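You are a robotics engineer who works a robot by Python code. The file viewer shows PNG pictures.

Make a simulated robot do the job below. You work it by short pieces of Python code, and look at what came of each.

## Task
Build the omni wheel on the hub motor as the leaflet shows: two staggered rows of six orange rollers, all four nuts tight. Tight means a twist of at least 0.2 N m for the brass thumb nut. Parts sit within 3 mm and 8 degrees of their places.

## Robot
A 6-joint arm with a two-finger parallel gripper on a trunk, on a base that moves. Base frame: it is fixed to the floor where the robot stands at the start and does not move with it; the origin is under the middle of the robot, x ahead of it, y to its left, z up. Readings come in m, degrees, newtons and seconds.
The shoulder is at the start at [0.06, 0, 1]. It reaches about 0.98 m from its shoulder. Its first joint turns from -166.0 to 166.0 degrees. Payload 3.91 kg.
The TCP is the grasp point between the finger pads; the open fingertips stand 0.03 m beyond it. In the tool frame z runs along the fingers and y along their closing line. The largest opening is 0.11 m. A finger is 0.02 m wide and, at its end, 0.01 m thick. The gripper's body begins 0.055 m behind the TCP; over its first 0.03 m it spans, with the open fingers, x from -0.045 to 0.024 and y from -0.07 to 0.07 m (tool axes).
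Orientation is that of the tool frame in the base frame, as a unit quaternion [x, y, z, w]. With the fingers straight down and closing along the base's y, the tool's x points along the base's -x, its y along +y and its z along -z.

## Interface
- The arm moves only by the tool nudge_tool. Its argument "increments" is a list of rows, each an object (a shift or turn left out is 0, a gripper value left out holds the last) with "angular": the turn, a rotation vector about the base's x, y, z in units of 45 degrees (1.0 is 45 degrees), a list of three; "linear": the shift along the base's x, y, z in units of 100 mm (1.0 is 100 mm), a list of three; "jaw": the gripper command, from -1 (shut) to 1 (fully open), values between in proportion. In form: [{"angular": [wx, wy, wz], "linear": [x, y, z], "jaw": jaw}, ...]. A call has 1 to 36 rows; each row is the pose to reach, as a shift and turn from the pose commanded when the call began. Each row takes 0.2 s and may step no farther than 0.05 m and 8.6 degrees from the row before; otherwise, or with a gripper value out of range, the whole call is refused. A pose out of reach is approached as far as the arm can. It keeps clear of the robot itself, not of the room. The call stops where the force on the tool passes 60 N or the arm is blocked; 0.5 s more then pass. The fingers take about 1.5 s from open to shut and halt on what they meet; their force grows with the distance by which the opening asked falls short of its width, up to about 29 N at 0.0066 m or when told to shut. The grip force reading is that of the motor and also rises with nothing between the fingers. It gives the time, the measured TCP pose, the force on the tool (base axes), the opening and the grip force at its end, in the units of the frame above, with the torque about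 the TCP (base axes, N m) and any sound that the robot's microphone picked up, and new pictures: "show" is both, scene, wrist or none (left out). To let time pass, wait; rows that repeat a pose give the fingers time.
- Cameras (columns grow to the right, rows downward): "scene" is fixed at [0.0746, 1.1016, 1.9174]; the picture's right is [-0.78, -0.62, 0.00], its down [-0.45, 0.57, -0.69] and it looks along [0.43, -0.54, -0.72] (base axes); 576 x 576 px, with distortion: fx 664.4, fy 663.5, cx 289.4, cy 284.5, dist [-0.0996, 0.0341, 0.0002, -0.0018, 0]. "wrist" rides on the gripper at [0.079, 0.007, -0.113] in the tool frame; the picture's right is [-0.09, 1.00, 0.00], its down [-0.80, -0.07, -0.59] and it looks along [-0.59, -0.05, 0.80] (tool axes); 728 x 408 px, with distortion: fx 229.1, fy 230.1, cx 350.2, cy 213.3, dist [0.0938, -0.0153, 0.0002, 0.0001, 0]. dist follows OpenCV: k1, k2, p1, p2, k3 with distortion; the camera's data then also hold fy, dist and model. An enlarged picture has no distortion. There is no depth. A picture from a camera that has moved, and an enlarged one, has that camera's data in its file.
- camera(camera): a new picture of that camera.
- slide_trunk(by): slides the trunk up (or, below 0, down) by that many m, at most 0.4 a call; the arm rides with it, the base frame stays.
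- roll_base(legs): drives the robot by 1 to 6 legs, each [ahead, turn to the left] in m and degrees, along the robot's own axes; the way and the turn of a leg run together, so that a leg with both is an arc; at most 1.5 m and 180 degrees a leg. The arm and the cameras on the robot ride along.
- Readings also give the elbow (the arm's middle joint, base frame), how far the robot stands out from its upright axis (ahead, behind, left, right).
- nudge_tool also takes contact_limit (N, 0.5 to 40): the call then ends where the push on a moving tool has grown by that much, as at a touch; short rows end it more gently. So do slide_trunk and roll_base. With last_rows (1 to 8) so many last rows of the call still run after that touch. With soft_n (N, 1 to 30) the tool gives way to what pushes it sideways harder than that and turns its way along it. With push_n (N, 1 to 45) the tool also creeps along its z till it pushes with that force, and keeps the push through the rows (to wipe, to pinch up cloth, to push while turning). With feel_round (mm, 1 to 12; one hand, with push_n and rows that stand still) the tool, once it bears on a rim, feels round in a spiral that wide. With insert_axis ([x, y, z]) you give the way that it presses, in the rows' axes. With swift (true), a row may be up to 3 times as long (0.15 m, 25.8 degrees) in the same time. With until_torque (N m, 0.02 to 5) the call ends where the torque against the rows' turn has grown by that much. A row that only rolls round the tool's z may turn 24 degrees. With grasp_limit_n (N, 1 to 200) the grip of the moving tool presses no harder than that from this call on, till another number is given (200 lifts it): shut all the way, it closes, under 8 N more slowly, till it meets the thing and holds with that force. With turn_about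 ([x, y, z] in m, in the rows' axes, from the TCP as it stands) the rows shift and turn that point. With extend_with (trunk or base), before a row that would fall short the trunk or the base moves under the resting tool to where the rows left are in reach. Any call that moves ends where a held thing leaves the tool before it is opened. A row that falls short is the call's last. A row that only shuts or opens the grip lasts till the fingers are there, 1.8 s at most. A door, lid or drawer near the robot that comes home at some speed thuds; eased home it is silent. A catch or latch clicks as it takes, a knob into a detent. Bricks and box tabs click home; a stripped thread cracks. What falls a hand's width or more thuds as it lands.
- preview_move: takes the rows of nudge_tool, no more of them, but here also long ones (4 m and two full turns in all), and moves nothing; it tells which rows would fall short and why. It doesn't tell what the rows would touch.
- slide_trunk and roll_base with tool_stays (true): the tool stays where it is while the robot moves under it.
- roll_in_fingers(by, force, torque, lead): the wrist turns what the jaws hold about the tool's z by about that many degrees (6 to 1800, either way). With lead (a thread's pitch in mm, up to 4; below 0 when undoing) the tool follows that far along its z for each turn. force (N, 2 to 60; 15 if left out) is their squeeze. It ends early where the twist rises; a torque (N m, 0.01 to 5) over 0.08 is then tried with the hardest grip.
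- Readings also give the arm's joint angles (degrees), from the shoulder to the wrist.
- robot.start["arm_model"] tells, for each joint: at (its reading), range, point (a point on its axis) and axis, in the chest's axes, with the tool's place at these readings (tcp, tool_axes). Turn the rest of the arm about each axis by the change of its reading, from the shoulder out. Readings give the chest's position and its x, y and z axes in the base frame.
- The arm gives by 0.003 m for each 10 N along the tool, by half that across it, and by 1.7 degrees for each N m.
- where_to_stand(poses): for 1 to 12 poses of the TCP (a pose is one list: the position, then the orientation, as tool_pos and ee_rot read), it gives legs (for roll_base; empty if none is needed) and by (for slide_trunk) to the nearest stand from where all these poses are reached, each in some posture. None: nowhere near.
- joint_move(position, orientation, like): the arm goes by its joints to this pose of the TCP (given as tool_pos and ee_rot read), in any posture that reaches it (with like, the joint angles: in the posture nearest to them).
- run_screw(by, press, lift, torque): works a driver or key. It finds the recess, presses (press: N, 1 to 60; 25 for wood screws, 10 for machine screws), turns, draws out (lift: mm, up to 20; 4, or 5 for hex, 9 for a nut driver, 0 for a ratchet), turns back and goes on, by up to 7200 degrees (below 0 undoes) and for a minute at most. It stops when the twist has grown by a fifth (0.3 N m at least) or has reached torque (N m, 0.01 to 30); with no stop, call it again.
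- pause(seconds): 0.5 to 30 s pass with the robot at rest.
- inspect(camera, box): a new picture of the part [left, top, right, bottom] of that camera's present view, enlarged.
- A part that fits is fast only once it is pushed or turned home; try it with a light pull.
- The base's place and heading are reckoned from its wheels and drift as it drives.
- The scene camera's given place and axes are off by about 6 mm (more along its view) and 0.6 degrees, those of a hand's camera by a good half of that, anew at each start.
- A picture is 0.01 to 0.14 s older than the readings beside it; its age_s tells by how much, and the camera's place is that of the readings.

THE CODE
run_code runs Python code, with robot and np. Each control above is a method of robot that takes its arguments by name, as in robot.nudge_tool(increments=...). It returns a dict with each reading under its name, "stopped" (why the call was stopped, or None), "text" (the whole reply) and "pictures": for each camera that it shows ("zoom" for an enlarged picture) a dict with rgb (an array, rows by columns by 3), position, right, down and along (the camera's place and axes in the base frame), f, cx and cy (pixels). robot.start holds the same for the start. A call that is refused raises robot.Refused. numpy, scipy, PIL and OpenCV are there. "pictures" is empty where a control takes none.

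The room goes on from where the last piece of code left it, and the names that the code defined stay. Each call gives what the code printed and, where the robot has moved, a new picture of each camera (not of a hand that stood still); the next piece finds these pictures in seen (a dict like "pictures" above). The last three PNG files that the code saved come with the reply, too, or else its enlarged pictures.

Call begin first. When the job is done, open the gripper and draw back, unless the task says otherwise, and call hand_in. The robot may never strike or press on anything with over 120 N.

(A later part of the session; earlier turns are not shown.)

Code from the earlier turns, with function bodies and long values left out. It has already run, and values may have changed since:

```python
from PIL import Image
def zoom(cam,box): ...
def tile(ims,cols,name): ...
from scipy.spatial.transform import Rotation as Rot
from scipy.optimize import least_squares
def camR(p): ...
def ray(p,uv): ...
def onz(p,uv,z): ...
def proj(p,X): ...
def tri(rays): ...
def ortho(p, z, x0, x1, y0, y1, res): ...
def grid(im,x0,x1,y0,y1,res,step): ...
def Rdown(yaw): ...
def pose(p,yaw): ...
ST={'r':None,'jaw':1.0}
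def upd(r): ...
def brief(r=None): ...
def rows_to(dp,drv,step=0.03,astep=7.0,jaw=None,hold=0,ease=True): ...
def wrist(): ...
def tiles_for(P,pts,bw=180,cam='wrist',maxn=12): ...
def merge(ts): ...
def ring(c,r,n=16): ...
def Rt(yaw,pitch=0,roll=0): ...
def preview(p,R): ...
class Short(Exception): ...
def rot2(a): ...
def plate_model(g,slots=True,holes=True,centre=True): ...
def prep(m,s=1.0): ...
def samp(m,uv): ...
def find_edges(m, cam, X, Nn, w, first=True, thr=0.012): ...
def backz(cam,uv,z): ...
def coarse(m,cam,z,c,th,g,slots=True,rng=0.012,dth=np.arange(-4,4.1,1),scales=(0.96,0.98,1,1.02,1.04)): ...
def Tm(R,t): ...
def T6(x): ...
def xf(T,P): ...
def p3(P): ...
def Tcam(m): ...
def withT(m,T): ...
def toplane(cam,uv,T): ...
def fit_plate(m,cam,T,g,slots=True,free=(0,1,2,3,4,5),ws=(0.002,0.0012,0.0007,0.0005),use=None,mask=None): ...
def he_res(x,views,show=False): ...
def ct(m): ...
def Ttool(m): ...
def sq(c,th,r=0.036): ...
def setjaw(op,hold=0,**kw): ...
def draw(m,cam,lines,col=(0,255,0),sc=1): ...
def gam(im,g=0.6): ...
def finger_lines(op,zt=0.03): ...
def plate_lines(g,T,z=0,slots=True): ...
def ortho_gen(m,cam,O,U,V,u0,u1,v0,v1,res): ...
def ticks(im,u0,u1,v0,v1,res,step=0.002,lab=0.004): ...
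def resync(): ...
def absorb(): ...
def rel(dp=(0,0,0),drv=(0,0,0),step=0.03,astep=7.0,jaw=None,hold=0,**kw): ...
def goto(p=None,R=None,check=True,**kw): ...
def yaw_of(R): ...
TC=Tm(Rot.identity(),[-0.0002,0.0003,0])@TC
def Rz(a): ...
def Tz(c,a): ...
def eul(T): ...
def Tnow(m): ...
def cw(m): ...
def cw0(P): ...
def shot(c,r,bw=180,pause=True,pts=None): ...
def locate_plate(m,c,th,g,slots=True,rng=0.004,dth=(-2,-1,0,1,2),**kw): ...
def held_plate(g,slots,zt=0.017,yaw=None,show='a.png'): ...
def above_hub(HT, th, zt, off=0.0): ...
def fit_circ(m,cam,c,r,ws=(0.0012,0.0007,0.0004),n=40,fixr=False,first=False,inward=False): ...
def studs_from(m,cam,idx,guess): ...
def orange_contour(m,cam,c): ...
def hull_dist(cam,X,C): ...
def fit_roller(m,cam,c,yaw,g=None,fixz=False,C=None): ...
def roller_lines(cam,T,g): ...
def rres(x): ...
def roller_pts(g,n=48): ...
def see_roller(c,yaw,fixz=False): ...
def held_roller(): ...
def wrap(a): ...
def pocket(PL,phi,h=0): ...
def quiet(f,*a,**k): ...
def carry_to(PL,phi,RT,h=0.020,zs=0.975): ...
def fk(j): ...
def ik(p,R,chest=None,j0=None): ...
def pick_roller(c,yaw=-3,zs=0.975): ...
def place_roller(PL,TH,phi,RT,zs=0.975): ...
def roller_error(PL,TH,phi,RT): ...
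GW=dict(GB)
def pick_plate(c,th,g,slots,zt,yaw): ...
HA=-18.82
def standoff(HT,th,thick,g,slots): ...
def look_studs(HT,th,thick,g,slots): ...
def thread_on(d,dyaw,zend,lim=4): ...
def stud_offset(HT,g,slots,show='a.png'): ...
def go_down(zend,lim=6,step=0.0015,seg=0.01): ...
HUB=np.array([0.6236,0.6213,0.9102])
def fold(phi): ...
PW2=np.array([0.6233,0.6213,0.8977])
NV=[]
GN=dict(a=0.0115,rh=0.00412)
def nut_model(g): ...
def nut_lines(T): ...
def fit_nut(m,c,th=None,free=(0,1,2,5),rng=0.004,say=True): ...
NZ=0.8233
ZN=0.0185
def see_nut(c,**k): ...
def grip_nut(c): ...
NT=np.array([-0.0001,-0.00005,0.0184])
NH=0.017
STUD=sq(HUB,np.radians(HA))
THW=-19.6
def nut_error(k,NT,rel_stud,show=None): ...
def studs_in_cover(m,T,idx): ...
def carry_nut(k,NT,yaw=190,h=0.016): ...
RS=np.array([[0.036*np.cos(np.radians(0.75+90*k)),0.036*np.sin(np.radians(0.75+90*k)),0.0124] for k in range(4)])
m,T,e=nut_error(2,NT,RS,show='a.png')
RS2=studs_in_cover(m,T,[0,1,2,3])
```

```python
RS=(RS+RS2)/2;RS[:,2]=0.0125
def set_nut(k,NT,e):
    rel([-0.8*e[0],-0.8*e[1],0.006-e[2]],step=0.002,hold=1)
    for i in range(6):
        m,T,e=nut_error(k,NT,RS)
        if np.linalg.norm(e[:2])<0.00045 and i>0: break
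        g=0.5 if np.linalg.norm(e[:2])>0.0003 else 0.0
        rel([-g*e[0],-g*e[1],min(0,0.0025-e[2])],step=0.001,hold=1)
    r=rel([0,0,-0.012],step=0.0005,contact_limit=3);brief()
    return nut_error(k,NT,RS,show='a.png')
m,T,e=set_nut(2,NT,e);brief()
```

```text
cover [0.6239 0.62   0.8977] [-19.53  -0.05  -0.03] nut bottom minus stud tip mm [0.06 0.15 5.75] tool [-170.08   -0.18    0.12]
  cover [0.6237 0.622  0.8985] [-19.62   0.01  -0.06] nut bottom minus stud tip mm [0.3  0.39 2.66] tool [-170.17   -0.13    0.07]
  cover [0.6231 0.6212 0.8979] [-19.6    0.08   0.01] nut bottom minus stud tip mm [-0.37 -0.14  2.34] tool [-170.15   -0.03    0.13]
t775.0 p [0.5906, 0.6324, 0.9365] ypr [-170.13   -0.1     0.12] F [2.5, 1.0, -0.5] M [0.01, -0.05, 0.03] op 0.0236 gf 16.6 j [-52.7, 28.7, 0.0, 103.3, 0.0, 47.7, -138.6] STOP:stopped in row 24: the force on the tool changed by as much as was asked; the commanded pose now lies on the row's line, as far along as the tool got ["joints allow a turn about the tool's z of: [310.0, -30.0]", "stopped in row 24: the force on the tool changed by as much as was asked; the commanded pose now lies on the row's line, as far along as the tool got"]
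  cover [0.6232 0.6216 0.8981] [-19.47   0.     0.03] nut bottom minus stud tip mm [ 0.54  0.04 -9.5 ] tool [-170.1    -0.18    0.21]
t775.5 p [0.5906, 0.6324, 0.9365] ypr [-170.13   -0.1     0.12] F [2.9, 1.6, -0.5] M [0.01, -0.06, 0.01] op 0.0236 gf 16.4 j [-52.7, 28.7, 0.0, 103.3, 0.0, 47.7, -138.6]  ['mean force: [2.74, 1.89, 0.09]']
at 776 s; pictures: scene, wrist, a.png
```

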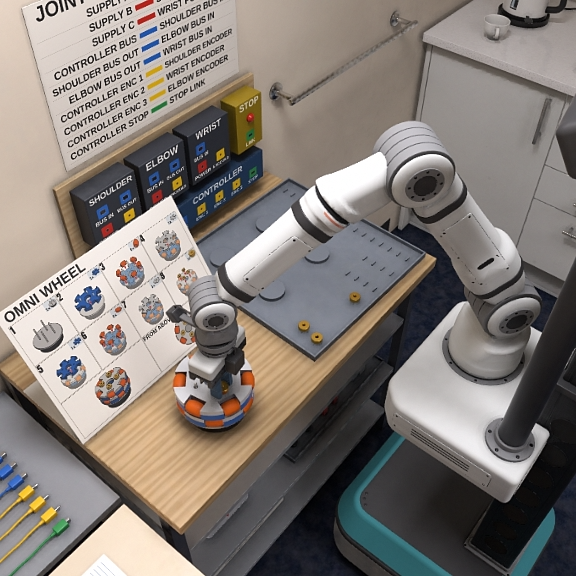

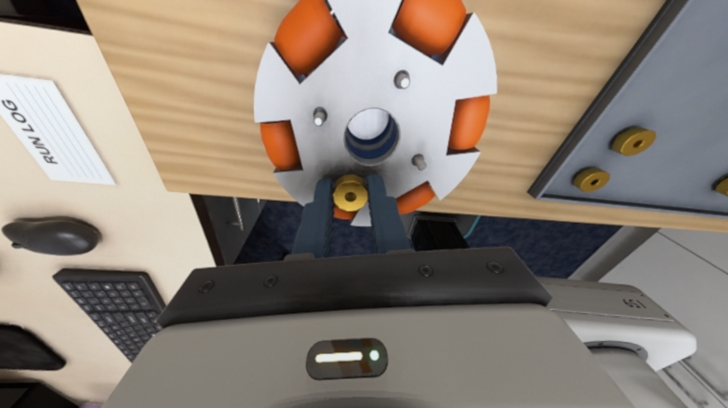

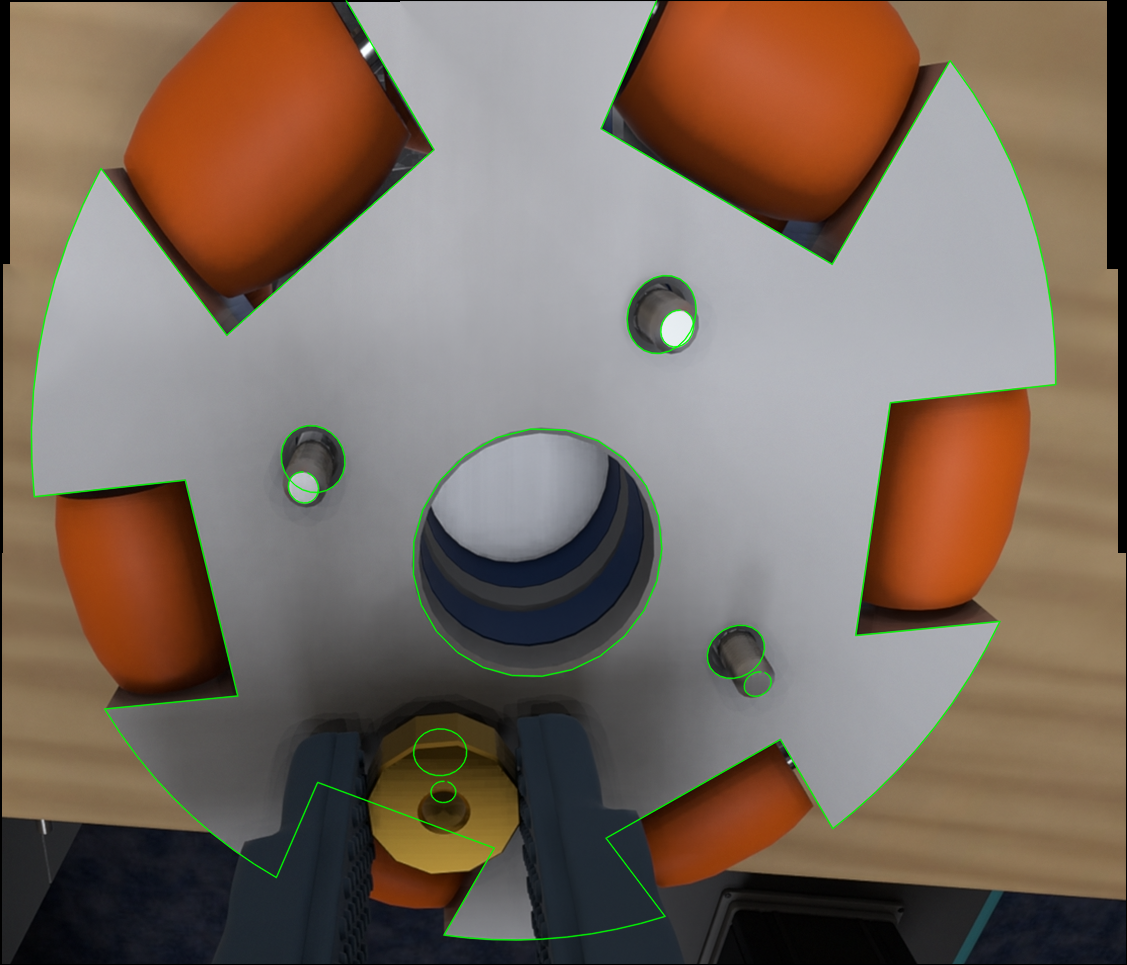

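```python
mm,Tn,Tt=see_nut(xf(Tm(ST['R'],ST['p']),NT),rng=0.002,free=(0,1,2,3,4,5))
def meanF():
    r=upd(robot.pause(seconds=0.7));return np.array(r['mean force'])
def relieve(n=3,tol=1.0):
    for i in range(n):
        F=meanF();print('  mean force',F)
        if np.linalg.norm(F[:2])<tol: break
        rel([0.00012*F[0],0.00012*F[1],0],step=0.001,hold=1)
relieve()
for i in range(3):
    r=rel([0,0,0],[0,0,-96],astep=8,push_n=3,until_torque=0.15);brief()
    if r['stopped']: break
m,T,e=nut_error(2,NT,RS,show='a.png');brief()
mm,Tn,Tt=see_nut(xf(Tm(ST['R'],ST['p']),NT),rng=0.002)
```

```text
nut [0.5898 0.6331 0.918 ] [ 9.69 -0.3   0.34] inliers 74 med 0.022 in tool [ 0.19 -0.04 18.54]
  mean force [ 2.8   1.58 -0.03]
  mean force [ 2.52  1.76 -0.24]
  mean force [-0.39 -0.48 -2.24]
t782.1 p [0.5906, 0.6315, 0.9356] ypr [94.13 -0.01 -0.16] F [-2.5, -4.2, 2.3] M [-0.1, 0.01, 0.01] op 0.0236 gf 16.4 j [-52.7, 28.9, 0.0, 103.2, -0.2, 48.1, -42.6]  ["joints allow a turn about the tool's z of: [210.0, -130.0]"]
t784.9 p [0.5879, 0.6324, 0.9354] ypr [-1.95  0.12 -0.23] F [-4.0, 0.1, 2.1] M [-0.03, 0.06, 0.01] op 0.0236 gf 16.3 j [-52.7, 29.0, 0.0, 103.1, 0.1, 48.2, 53.1]  ["joints allow a turn about the tool's z of: [120.0, -220.0]"]
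t787.7 p [0.5895, 0.6334, 0.9356] ypr [-97.87   0.32   0.02] F [-2.4, 1.6, 2.0] M [-0.01, 0.03, 0.02] op 0.0236 gf 16.1 j [-52.5, 29.0, 0.0, 103.0, 0.6, 48.0, 148.6]  ["joints allow a turn about the tool's z of: [20.0, -320.0]"]
  cover [0.6231 0.6214 0.8979] [-19.58   0.07   0.04] nut bottom minus stud tip mm [ -0.01   0.34 -10.57] tool [-97.95   0.4    0.24]
t788.2 p [0.5896, 0.6334, 0.9356] ypr [-97.87   0.32   0.02] F [-2.6, 0.8, 2.5] M [0.01, 0.06, 0.02] op 0.0236 gf 16.3 j [-52.5, 29.0, 0.0, 103.0, 0.6, 48.0, 148.7]  ['mean force: [-2.42, 1.6, 2.63]']
nut [0.589  0.6334 0.9163] [-7.82  0.   -0.  ] inliers 59 med 0.034 in tool [-0.03 -0.11 19.  ]
at 789 s; pictures: scene, wrist, a.png
```

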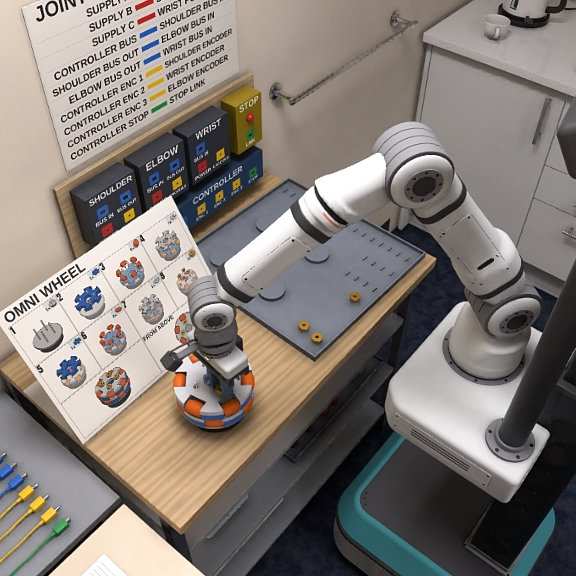

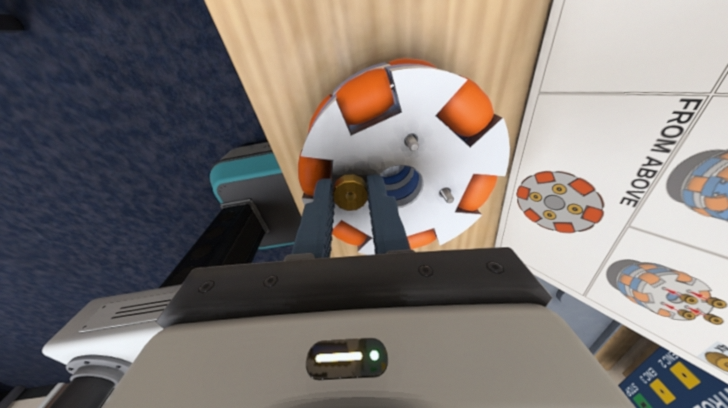

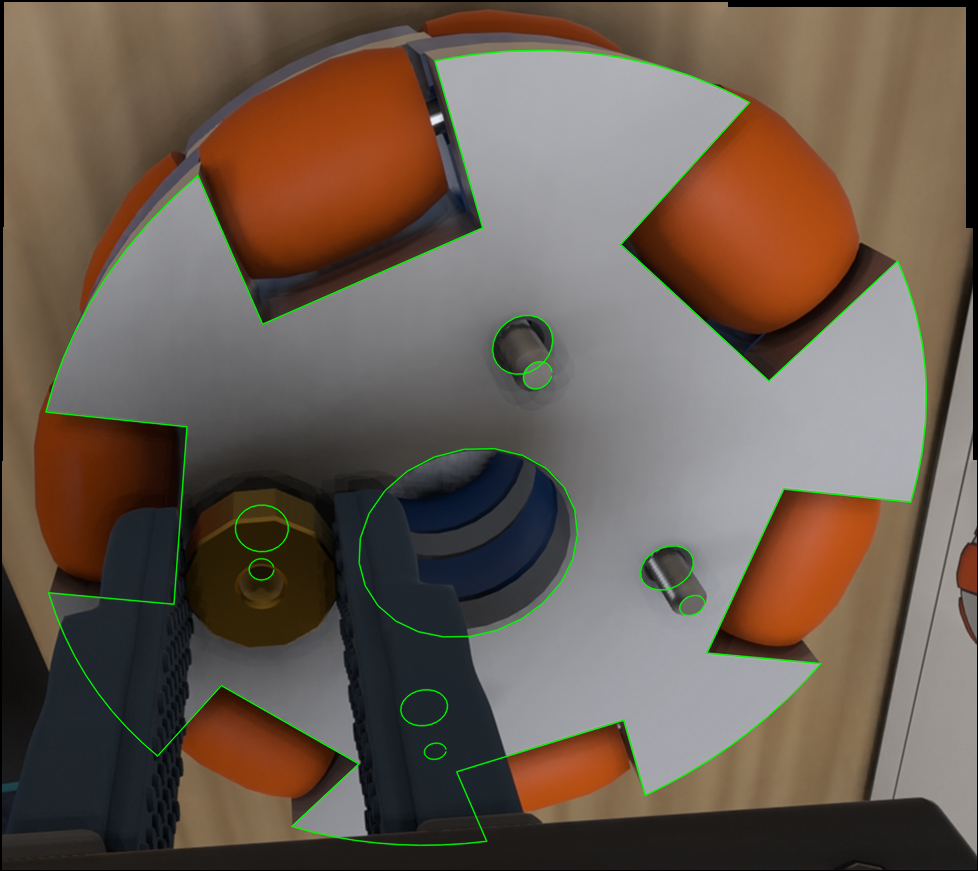

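```python
relieve()
rel([0,0,0.002],step=0.0005,hold=1);print('pull',meanF())
rel([0,0,-0.001],step=0.0005,hold=1);print('rest',meanF())
r=upd(robot.roll_in_fingers(by=1080,force=12,torque=0.08,lead=1.0));resync();brief()
m,T,e=nut_error(2,NT,RS,show='a.png')
mm,Tn,Tt=see_nut(xf(Tm(ST['R'],ST['p']),NT),rng=0.003)
print('nut top over cover',(xf(np.linalg.inv(T),xf(Tnow(m),Tt[:3,3])))*1000)
Image.fromarray(zoom('scene',[190,355,250,415])['rgb']).save('b.png')
```

```text
mean force [-2.29  1.46  2.61]
  mean force [-0.64 -0.33  2.47]
pull [-0.32 -0.16 -2.3 ]
rest [-0.35 -0.53  0.46]
t868.4 p [0.5898, 0.6318, 0.9307] ypr [-22.04   0.7    0.02] F [0.2, -1.1, 0.8] M [0.02, -0.01, -0.04] op 0.0376 gf 0.0 j [-52.5, 29.4, 0.0, 103.1, 0.8, 47.9, 72.7] STOP:the twist at the wrist rose to the torque asked for ['mean force: [-0.23, -0.23, 0.07]', 'fingers rolled: 1047.0', 'strokes: 8', 'stopped: the twist at the wrist rose to the torque asked for']
  cover [0.6237 0.62   0.8969] [-19.44  -0.12   0.05] nut bottom minus stud tip mm [ -0.26   0.29 -13.81] tool [-21.97   0.68   0.11]
nut [0.5887 0.6319 0.9135] [37.61  0.   -0.  ] inliers 59 med 0.03 in tool [ 0.65 -0.14 17.49]
nut top over cover [-36.9391  -0.3438  16.6082]
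at 869 s; pictures: scene, wrist, a.png, b.png
```

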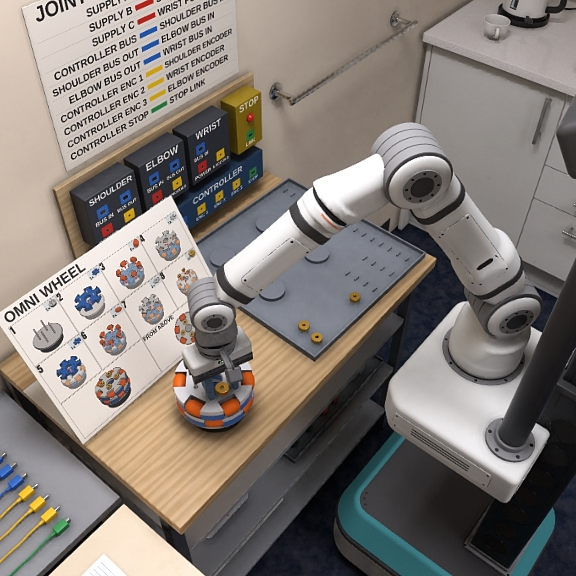

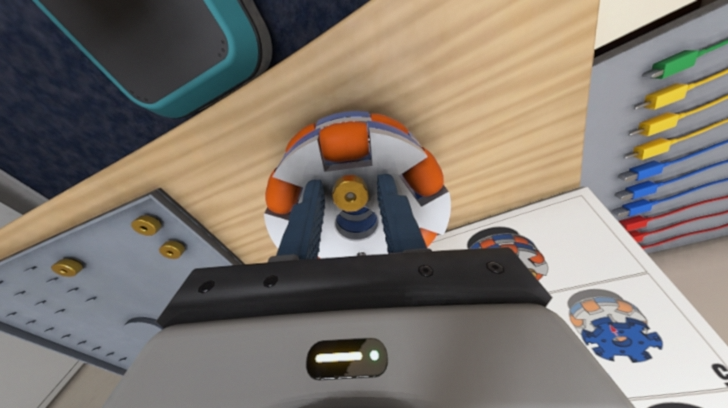

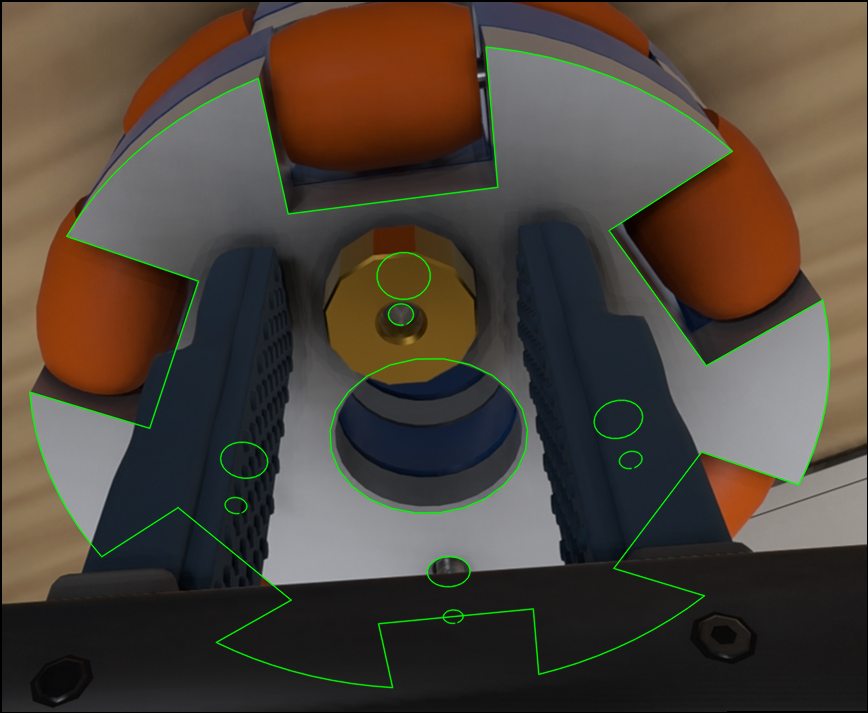

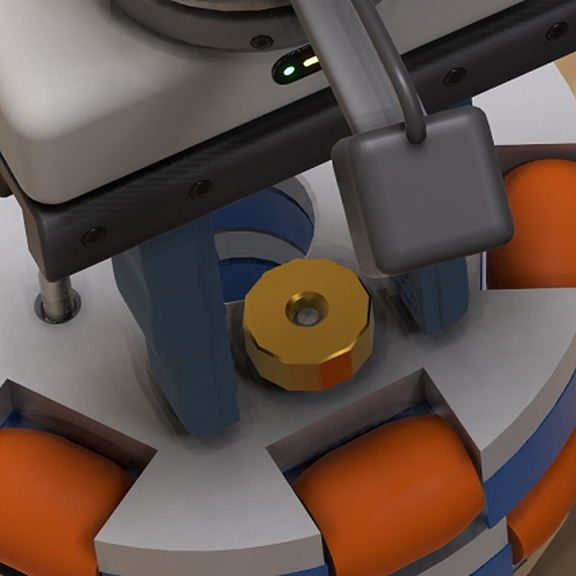

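```python
def leave_nut():
    rel([0,0,0.022],step=0.005);goto([ST['cp'][0],ST['cp'][1],0.98],Rt(yaw_of(ST['cR'])),step=0.02)
def pick_nut(c):
    c=np.array([c[0],c[1],NZ]);goto([c[0]+0.01,c[1],0.97],Rt(0),step=0.04,jaw=0.036/0.055-1)
    goto([c[0]+0.01,c[1],NZ+0.06],step=0.025)
    m,T,Tt=see_nut(c);c=T[:3,3].copy();assert abs(c[2]-NZ)<0.003;c[2]=NZ
    goto([c[0],c[1],NZ+0.039],Rt((eul(T)[0]+15)%30-15),step=0.005)
    m,T,Tt=grip_nut(c);q=Tt[:3,3];assert abs(q[2]-ZN)<0.002 and abs(q[0])<0.0015
    o=TC[:3,3];zz=0.5*(q[2]+ZN);return o+(q-o)*(zz-o[2])/(q[2]-o[2])
def start_nut(k,NT):
    carry_nut(k,NT);m,T,e=nut_error(k,NT,RS);assert abs(e[2]-0.016)<0.003 and np.linalg.norm(e[:2])<0.004
    m,T,e=set_nut(k,NT,e);return e
def turn_in(k,NT):
    relieve()
    for i in range(3):
        r=rel([0,0,0],[0,0,-96],astep=8,push_n=3,until_torque=0.15);brief()
        if r['stopped']: raise Short('twist rose early')
        relieve(2,2.0)
    m,T,e=nut_error(k,NT,RS)
    rel([0,0,0.002],step=0.0005,hold=1);F=meanF();print('pull',F)
    rel([0,0,-0.001],step=0.0005,hold=1)
    return F
def nut_report(k):
    m,T,e=nut_error(k,NT,RS,show='a.png')
    c=xf(T,RS[k]+[0,0,0.003]);mm=shot(c,0.02,bw=121,pause=False);Tn,Tt=fit_nut(mm,c,rng=0.002)
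    q=xf(np.linalg.inv(T),xf(Tnow(m),Tt[:3,3]));o=xf(np.linalg.inv(T),xf(Tnow(m),TC[:3,3]))
    # height where the line of sight to the bore passes the stud's axis
    u=q-o;t=((RS[k]-o)[:2]@u[:2])/(u[:2]@u[:2]);print('nut top over cover mm: by size %.2f, by sight %.2f'%(q[2]*1000,(o+t*u)[2]*1000))
    return Tn
nut_report(2)
leave_nut()
NT=pick_nut([0.6058,0.3594]);print(NT*1000)
e=start_nut(0,NT)
```

```text
cover [0.6237 0.62   0.8969] [-19.44  -0.03   0.08] nut bottom minus stud tip mm [ -0.29   0.28 -13.86] tool [-21.97   0.69   0.1 ]
nut [0.5887 0.6319 0.9134] [ 7.66  0.   -0.  ] inliers 61 med 0.029 in tool [ 0.61 -0.14 17.56]
nut top over cover mm: by size 16.49, by sight 15.09
nut [0.607  0.3602 0.8245] [-12.82   0.    -0.  ] inliers 59 med 0.028 in tool [ 7.52  0.27 60.12]
nut [0.6069 0.3602 0.8235] [17.07  0.   -0.  ] inliers 64 med 0.021 in tool [-0.92 -0.61 39.02]
nut [0.6079 0.3603 0.8231] [17.11  0.   -0.  ] inliers 66 med 0.024 in tool [ 0.56  0.63 30.83]
nut [0.608  0.3605 0.823 ] [-12.9   0.   -0. ] inliers 76 med 0.019 in tool [ 0.09 -0.02 18.88]
t882.9 p [0.6079, 0.361, 0.8415] ypr [-12.97  -0.09  -0.24] F [0.1, 0.4, 0.6] M [0.02, 0.01, 0.0] op 0.0238 gf 19.5 j [-23.3, 24.7, 0.0, 133.5, -1.0, 21.8, 35.9]  ['mean force: [0.02, 0.23, 0.41]', "joints allow a turn about the tool's z of: [130.0, -200.0]"]
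nut [0.6079 0.3601 0.865 ] [16.87  0.   -0.  ] inliers 73 med 0.019 in tool [-0.05 -0.06 19.05]
[ 0.1273 -0.0521 18.7758]
t894.9 p [0.6579, 0.6094, 0.9621] ypr [-170.02   -0.1     0.12] F [0.6, -0.1, 0.5] M [0.02, 0.0, 0.01] op 0.0238 gf 19.1 j [-45.7, 30.1, 0.0, 96.2, 0.0, 53.5, -145.6]  ["joints allow a turn about the tool's z of: [310.0, -20.0]"]
  cover [0.6235 0.621  0.898 ] [-19.56  -0.11   0.01] nut bottom minus stud tip mm [-0.65 -0.15 16.12] tool [-170.04   -0.24    0.21]
  cover [0.6239 0.6215 0.8985] [-19.55  -0.01   0.05] nut bottom minus stud tip mm [0.07 0.38 5.83] tool [-170.01    0.21   -0.06]
  cover [0.6228 0.6213 0.8977] [-19.52   0.05   0.03] nut bottom minus stud tip mm [0.06 0.31 2.41] tool [-169.97    0.26   -0.06]
t904.0 p [0.6585, 0.6101, 0.9376] ypr [-170.02    0.22   -0.13] F [-0.1, -0.2, -0.1] M [-0.03, -0.01, -0.01] op 0.0238 gf 19.6 j [-45.7, 32.3, 0.0, 96.9, 0.1, 51.1, -145.8]  ["joints allow a turn about the tool's z of: [310.0, -20.0]"]
  cover [0.6231 0.6212 0.898 ] [-19.58  -0.01  -0.08] nut bottom minus stud tip mm [ 0.65  0.09 -8.55] tool [-170.02    0.25   -0.2 ]
at 905 s; pictures: scene, wrist, a.png
```

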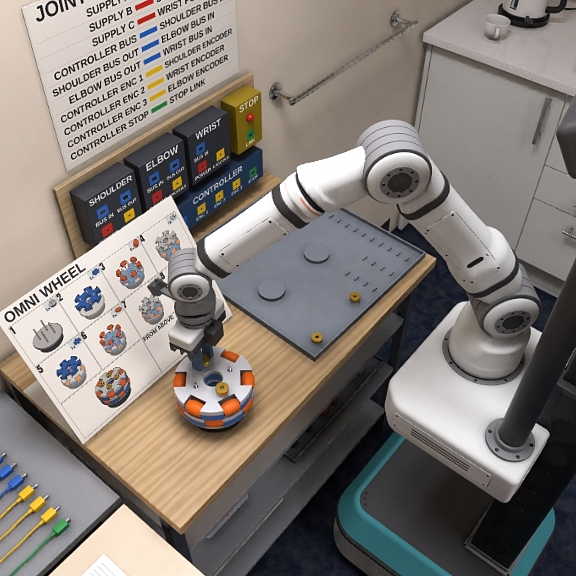

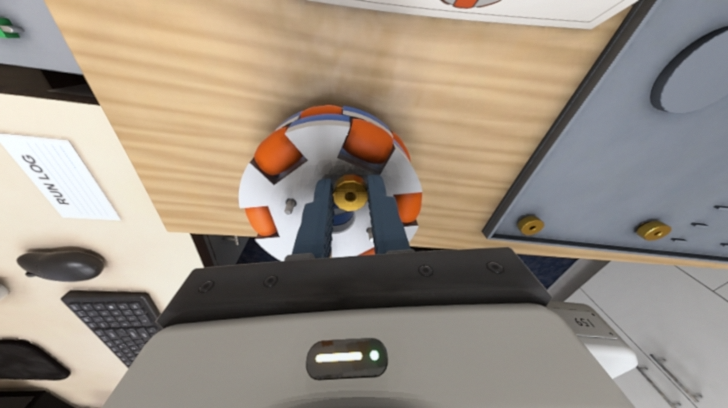

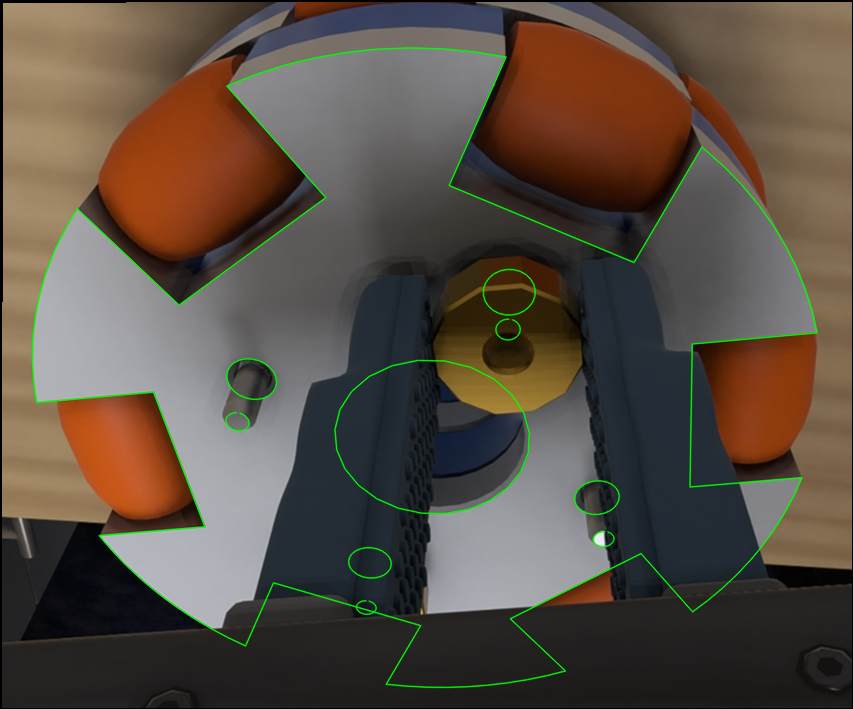

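```python
r=rel([0,0,-0.003],step=0.0004,contact_limit=3);brief()
F=turn_in(0,NT)
assert F[2]<-1.2
r=upd(robot.roll_in_fingers(by=1440,force=12,torque=0.08,lead=1.0));resync();brief()
nut_report(0)
Image.fromarray(zoom('scene',[175,340,255,420])['rgb']).save('b.png')
```

```text
t905.7 p [0.659, 0.6103, 0.9371] ypr [-170.02    0.11   -0.01] F [0.2, 0.6, 1.2] M [0.03, -0.06, 0.01] op 0.0238 gf 19.4 j [-45.6, 32.3, 0.0, 97.0, 0.1, 50.8, -145.8] STOP:stopped in row 3: the force on the tool changed by as much as was asked; the commanded pose now lies on the row's line, as far along as the tool got ["joints allow a turn about the tool's z of: [310.0, -20.0]", "stopped in row 3: the force on the tool changed by as much as was asked; the commanded pose now lies on the row's line, as far along as the tool got"]
  mean force [0.73 0.05 1.04]
t909.2 p [0.6577, 0.6089, 0.9359] ypr [93.97  0.   -0.  ] F [0.3, 0.0, 1.4] M [-0.03, 0.04, 0.01] op 0.0238 gf 19.2 j [-45.6, 32.1, 0.0, 97.4, 0.1, 50.4, -49.8]  ["joints allow a turn about the tool's z of: [220.0, -120.0]"]
  mean force [-0.4  -0.14  0.78]
t912.8 p [0.6569, 0.6098, 0.9345] ypr [-2.06 -0.11 -0.  ] F [-2.8, 0.4, 1.1] M [0.05, 0.16, 0.01] op 0.0238 gf 19.3 j [-45.8, 32.2, 0.0, 97.4, -0.1, 50.4, 46.4]  ["joints allow a turn about the tool's z of: [120.0, -210.0]"]
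  mean force [-3.97  0.37  0.52]
  mean force [-0.49 -0.3   2.62]
t917.6 p [0.6574, 0.6106, 0.9348] ypr [-97.87  -0.09   0.08] F [1.6, 1.4, 4.3] M [-0.03, 0.06, 0.02] op 0.0238 gf 19.0 j [-45.7, 32.2, 0.0, 97.3, 0.0, 50.3, 142.3]  ["joints allow a turn about the tool's z of: [30.0, -310.0]"]
  mean force [1.87 1.33 2.93]
  mean force [-0.39 -0.42  2.89]
  cover [0.6237 0.6207 0.8977] [-19.57   0.01  -0.05] nut bottom minus stud tip mm [  0.19   0.61 -10.54] tool [-98.     0.     0.12]
pull [-0.54 -0.31 -2.19]
t996.6 p [0.6575, 0.6098, 0.9331] ypr [-15.87   0.58  -0.03] F [0.0, 0.3, 0.0] M [0.01, -0.02, -0.01] op 0.0373 gf 0.0 j [-45.6, 32.7, 0.0, 97.0, 0.6, 50.8, 59.7] STOP:the twist at the wrist rose to the torque asked for ['mean force: [-0.13, -0.23, -0.13]', 'fingers rolled: 1015.0', 'strokes: 8', 'stopped: the twist at the wrist rose to the torque asked for']
  cover [0.6241 0.6216 0.8984] [-19.64   0.08   0.03] nut bottom minus stud tip mm [ -0.43   0.29 -13.69] tool [-15.98   0.77  -0.02]
nut [0.6572 0.6103 0.915 ] [13.88  0.   -0.  ] inliers 56 med 0.036 in tool [ 0.82 -0.14 17.91]
nut top over cover mm: by size 16.68, by sight 15.11
at 997 s; pictures: scene, wrist, a.png, b.png
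```

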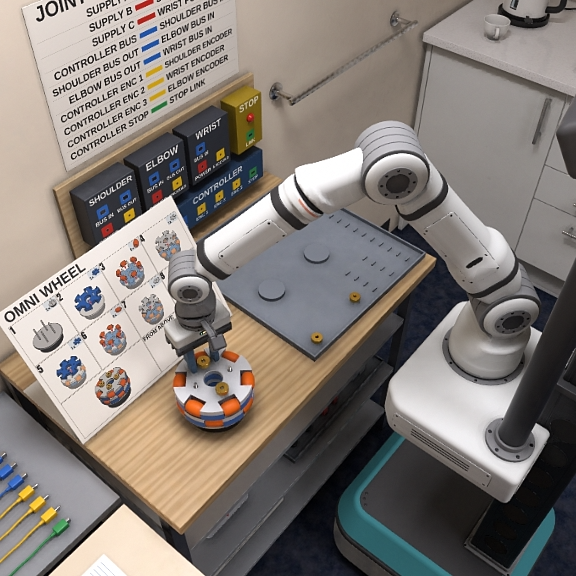

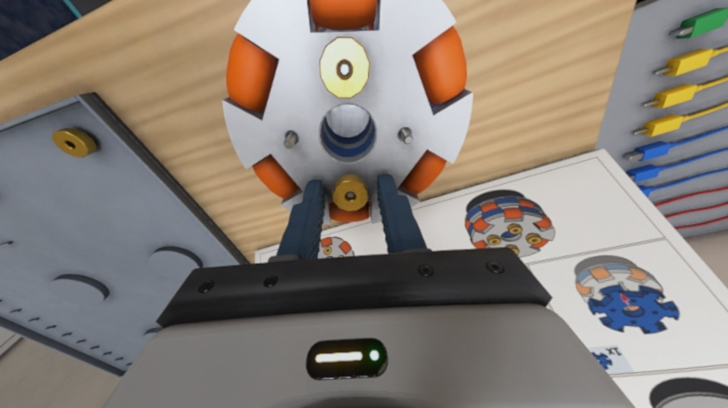

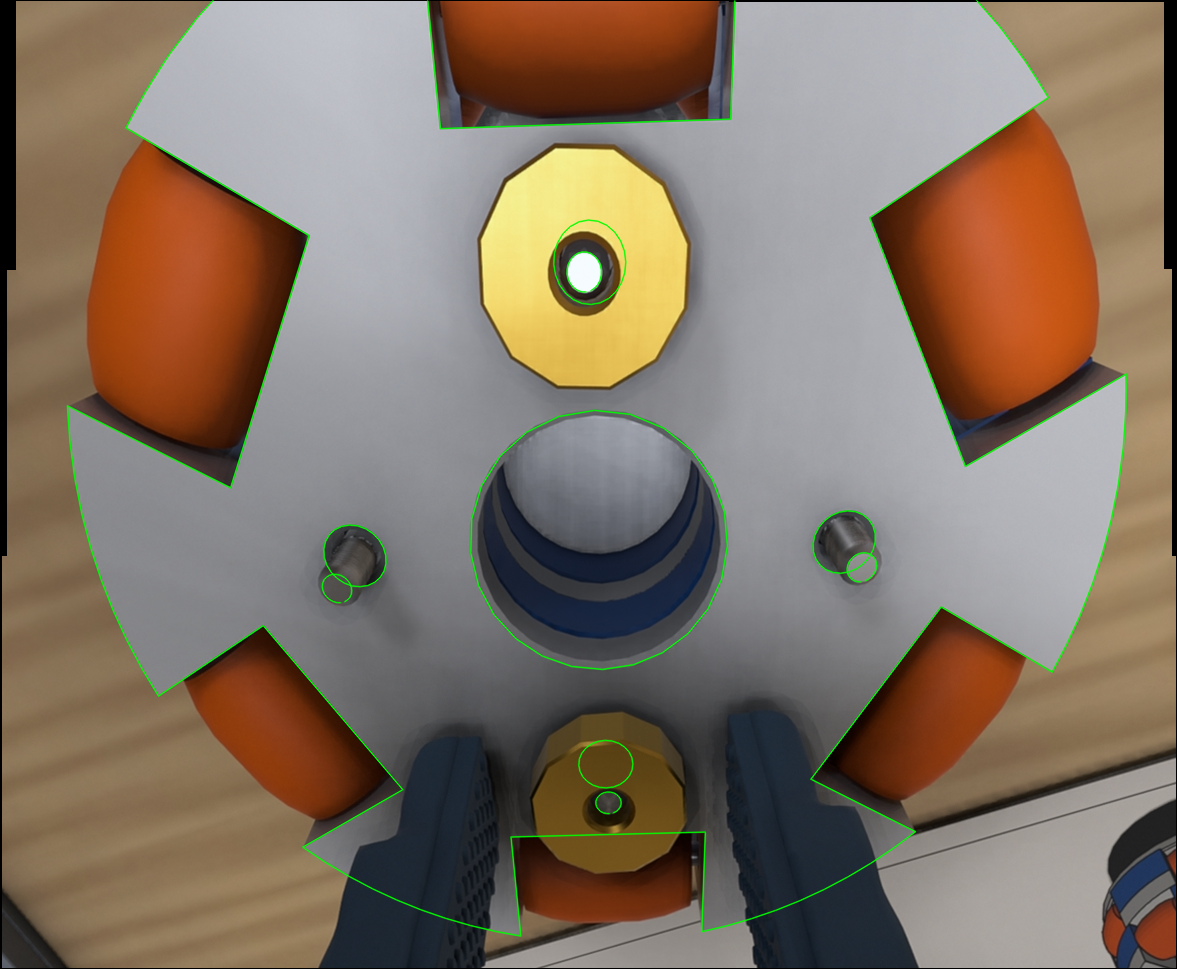

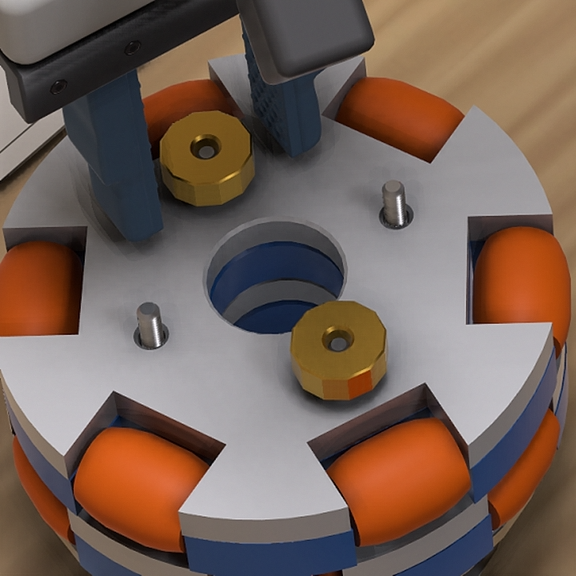

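```python
GN=dict(a=0.01161,rh=0.00416);NZ=0.8216;NH=0.015;ZN=0.0195
def set_nut(k,NT,e):
    rel([-0.8*e[0],-0.8*e[1],0.006-e[2]],step=0.002,hold=1)
    for i in range(6):
        m,T,e=nut_error(k,NT,RS)
        if np.linalg.norm(e[:2])<0.00045 and i>0: break
        g=0.5 if np.linalg.norm(e[:2])>0.0003 else 0.0
        rel([-g*e[0],-g*e[1],min(0,0.0025-e[2])],step=0.001,hold=1)
    r=rel([0,0,-0.0145],step=0.0005,contact_limit=3);brief()
    return nut_error(k,NT,RS,show='a.png')
leave_nut()
NT=pick_nut([0.5655,0.369]);print(NT*1000)
e=start_nut(1,NT)
assert e[2]<-0.007
F=turn_in(1,NT)
assert F[2]<-1.2
r=upd(robot.roll_in_fingers(by=1440,force=12,torque=0.08,lead=1.0));resync();brief()
nut_report(1)
Image.fromarray(zoom('scene',[175,340,255,420])['rgb']).save('b.png')
```

```text
nut [0.5667 0.3696 0.8232] [33.52  0.   -0.  ] inliers 47 med 0.04 in tool [ 8.12  0.66 59.98]
nut [0.5671 0.3692 0.8216] [ 3.11  0.   -0.  ] inliers 64 med 0.025 in tool [-0.38 -0.59 39.89]
nut [0.5671 0.3698 0.8217] [33.67  0.   -0.  ] inliers 67 med 0.026 in tool [-0.42  0.41 30.26]
nut [0.5672 0.3693 0.8223] [ 3.55  0.   -0.  ] inliers 72 med 0.022 in tool [ 0.29  0.18 19.46]
t1010.1 p [0.5675, 0.3698, 0.8414] ypr [3.09 0.   0.11] F [0.4, 0.3, -0.2] M [-0.02, 0.01, 0.0] op 0.0228 gf 18.5 j [-26.9, 22.2, 0.0, 139.1, 0.3, 18.8, 22.1]  ['mean force: [0.0, 0.23, 0.09]', "joints allow a turn about the tool's z of: [150.0, -190.0]"]
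nut [0.5661 0.3687 0.864 ] [33.48  0.   -0.  ] inliers 76 med 0.02 in tool [ 0.46 -0.06 19.05]
[ 0.3128 -0.0697 19.2746]
t1021.7 p [0.6344, 0.6549, 0.9605] ypr [-170.13   -0.1     0.12] F [-0.6, 0.1, -0.3] M [0.0, -0.03, -0.01] op 0.0228 gf 18.7 j [-50.6, 32.4, 0.0, 92.5, 0.1, 55.0, -140.8]  ["joints allow a turn about the tool's z of: [310.0, -30.0]"]
  cover [0.6231 0.621  0.8976] [-19.58   0.12   0.02] nut bottom minus stud tip mm [-0.33 -0.01 15.93] tool [-170.07   -0.09    0.13]
  cover [0.6242 0.6211 0.898 ] [-19.59   0.09  -0.06] nut bottom minus stud tip mm [ 0.14 -0.29  6.43] tool [-170.08   -0.08    0.12]
  cover [0.6236 0.6214 0.8978] [-19.64   0.02   0.04] nut bottom minus stud tip mm [-0.16 -0.6   2.51] tool [-170.15   -0.13    0.22]
  cover [0.6236 0.6214 0.8977] [-19.65   0.01   0.03] nut bottom minus stud tip mm [-0.18 -0.61  2.56] tool [-170.15   -0.13    0.22]
  cover [0.6236 0.6213 0.8977] [-19.65   0.02   0.04] nut bottom minus stud tip mm [-0.17 -0.61  2.55] tool [-170.15   -0.13    0.22]
  cover [0.6229 0.6209 0.897 ] [-19.6   -0.03   0.02] nut bottom minus stud tip mm [0.71 0.05 2.17] tool [-170.1    -0.16    0.22]
  cover [0.6233 0.6211 0.898 ] [-19.58   0.05  -0.05] nut bottom minus stud tip mm [-0.43  0.47  2.43] tool [-170.08   -0.06    0.16]
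t1035.7 p [0.6351, 0.6568, 0.9346] ypr [-170.13   -0.1     0.12] F [-1.2, -0.3, -0.2] M [-0.05, 0.01, 0.01] op 0.0228 gf 18.4 j [-50.5, 34.3, 0.0, 93.6, 0.1, 52.0, -140.8] STOP:stopped in row 24: the force on the tool changed by as much as was asked; the commanded pose now lies on the row's line, as far along as the tool got ["joints allow a turn about the tool's z of: [310.0, -30.0]", "stopped in row 24: the force on the tool changed by as much as was asked; the commanded pose now lies on the row's line, as far along as the tool got"]
  cover [0.6236 0.6219 0.8975] [-19.58   0.08  -0.  ] nut bottom minus stud tip mm [-0.14  0.02 -9.06] tool [-170.07   -0.06    0.13]
  mean force [-1.13 -0.25  0.83]
  mean force [-0.94 -0.29  0.73]
t1040.9 p [0.6353, 0.6573, 0.9343] ypr [93.89 -0.08 -0.08] F [-0.2, 0.2, 3.2] M [0.0, 0.05, 0.02] op 0.0228 gf 18.0 j [-50.6, 34.4, 0.0, 93.4, -0.1, 52.1, -44.6]  ["joints allow a turn about the tool's z of: [210.0, -120.0]"]
  mean force [-0.04 -0.12  2.56]
t1044.5 p [0.6347, 0.655, 0.9335] ypr [-2.18 -0.11 -0.  ] F [0.2, -0.8, 1.9] M [-0.01, -0.01, 0.03] op 0.0228 gf 18.1 j [-50.5, 34.5, 0.0, 93.3, 0.0, 52.3, 51.3]  ["joints allow a turn about the tool's z of: [120.0, -220.0]"]
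  mean force [-0.33 -0.35  3.04]
t1048.0 p [0.6343, 0.6547, 0.9332] ypr [-98.19   0.16   0.01] F [0.2, -0.1, 2.5] M [-0.03, 0.02, 0.01] op 0.0228 gf 18.5 j [-50.5, 34.5, 0.0, 93.5, 0.1, 52.1, 147.2]  ["joints allow a turn about the tool's z of: [20.0, -320.0]"]
  mean force [-0.5  -0.14  2.79]
  cover [0.6229 0.6211 0.8971] [-19.69   0.07   0.02] nut bottom minus stud tip mm [-0.02 -0.15 -9.89] tool [-98.29   0.15   0.04]
pull [ 1.54 -2.48 -1.19]
Traceback (most recent call last):
  File "code76", line 17, in <module>
    assert F[2]<-1.2
           ^^^^^^^^^
AssertionError
at 1052 s; pictures: scene, wrist, a.png
```

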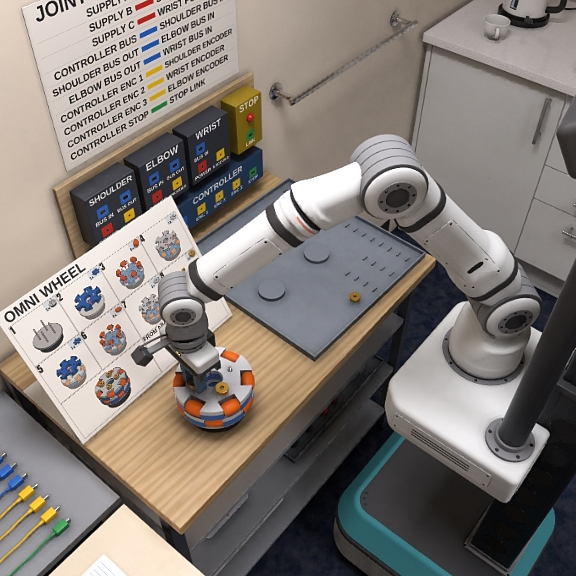

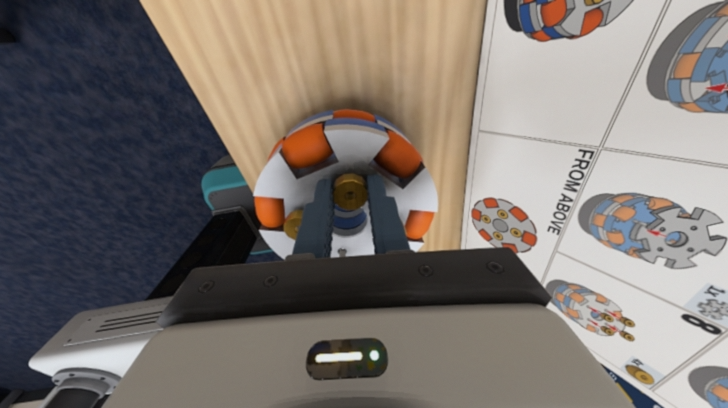

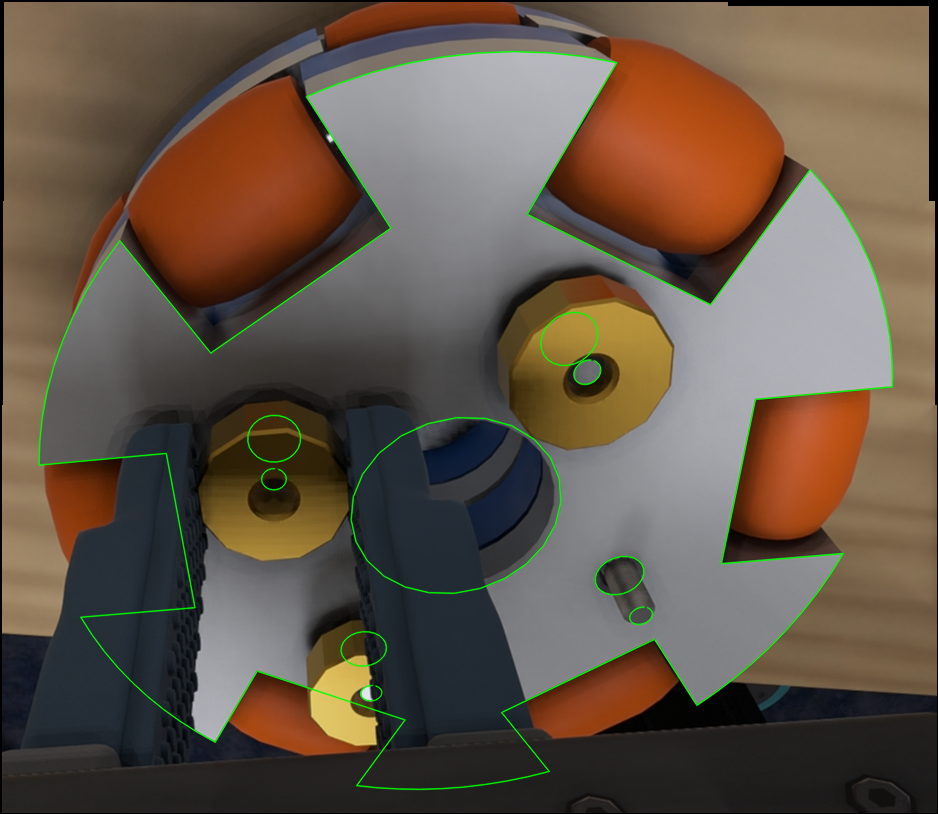

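```python
relieve()
rel([0,0,0.002],step=0.0005,hold=1);F=meanF();print('pull',F)
m,T,e=nut_error(1,NT,RS)
rel([0,0,-0.0015],step=0.0005,hold=1);print(meanF())
assert F[2]<-2.5
r=upd(robot.roll_in_fingers(by=1440,force=12,torque=0.08,lead=1.0));resync();brief()
nut_report(1)
Image.fromarray(zoom('scene',[175,340,255,420])['rgb']).save('b.png')
```

```text
mean force [ 0.13 -0.16  0.68]
pull [ 1.61 -2.32 -3.31]
  cover [0.623  0.6212 0.8968] [-19.56   0.04   0.07] nut bottom minus stud tip mm [-0.05 -0.15 -9.88] tool [-97.94   0.1   -0.06]
[ 1.59 -2.35 -1.07]
t1123.1 p [0.635, 0.6559, 0.9314] ypr [-98.76  -0.39   0.78] F [0.5, -0.7, 0.4] M [-0.06, 0.0, 0.03] op 0.0377 gf 0.0 j [-50.4, 34.3, 0.0, 94.3, 0.3, 50.7, 147.7]  ['mean force: [0.03, -0.15, -0.06]', 'fingers rolled: 1080.0', 'strokes: 7']
  cover [0.6231 0.6221 0.8973] [-19.65   0.03   0.04] nut bottom minus stud tip mm [  0.19   0.21 -13.04] tool [-98.78  -0.32   0.78]
nut [0.6347 0.6558 0.9118] [-8.19  0.   -0.  ] inliers 61 med 0.025 in tool [-0.   -0.17 19.22]
nut top over cover mm: by size 14.51, by sight 14.97
at 1124 s; pictures: scene, wrist, a.png, b.png
```

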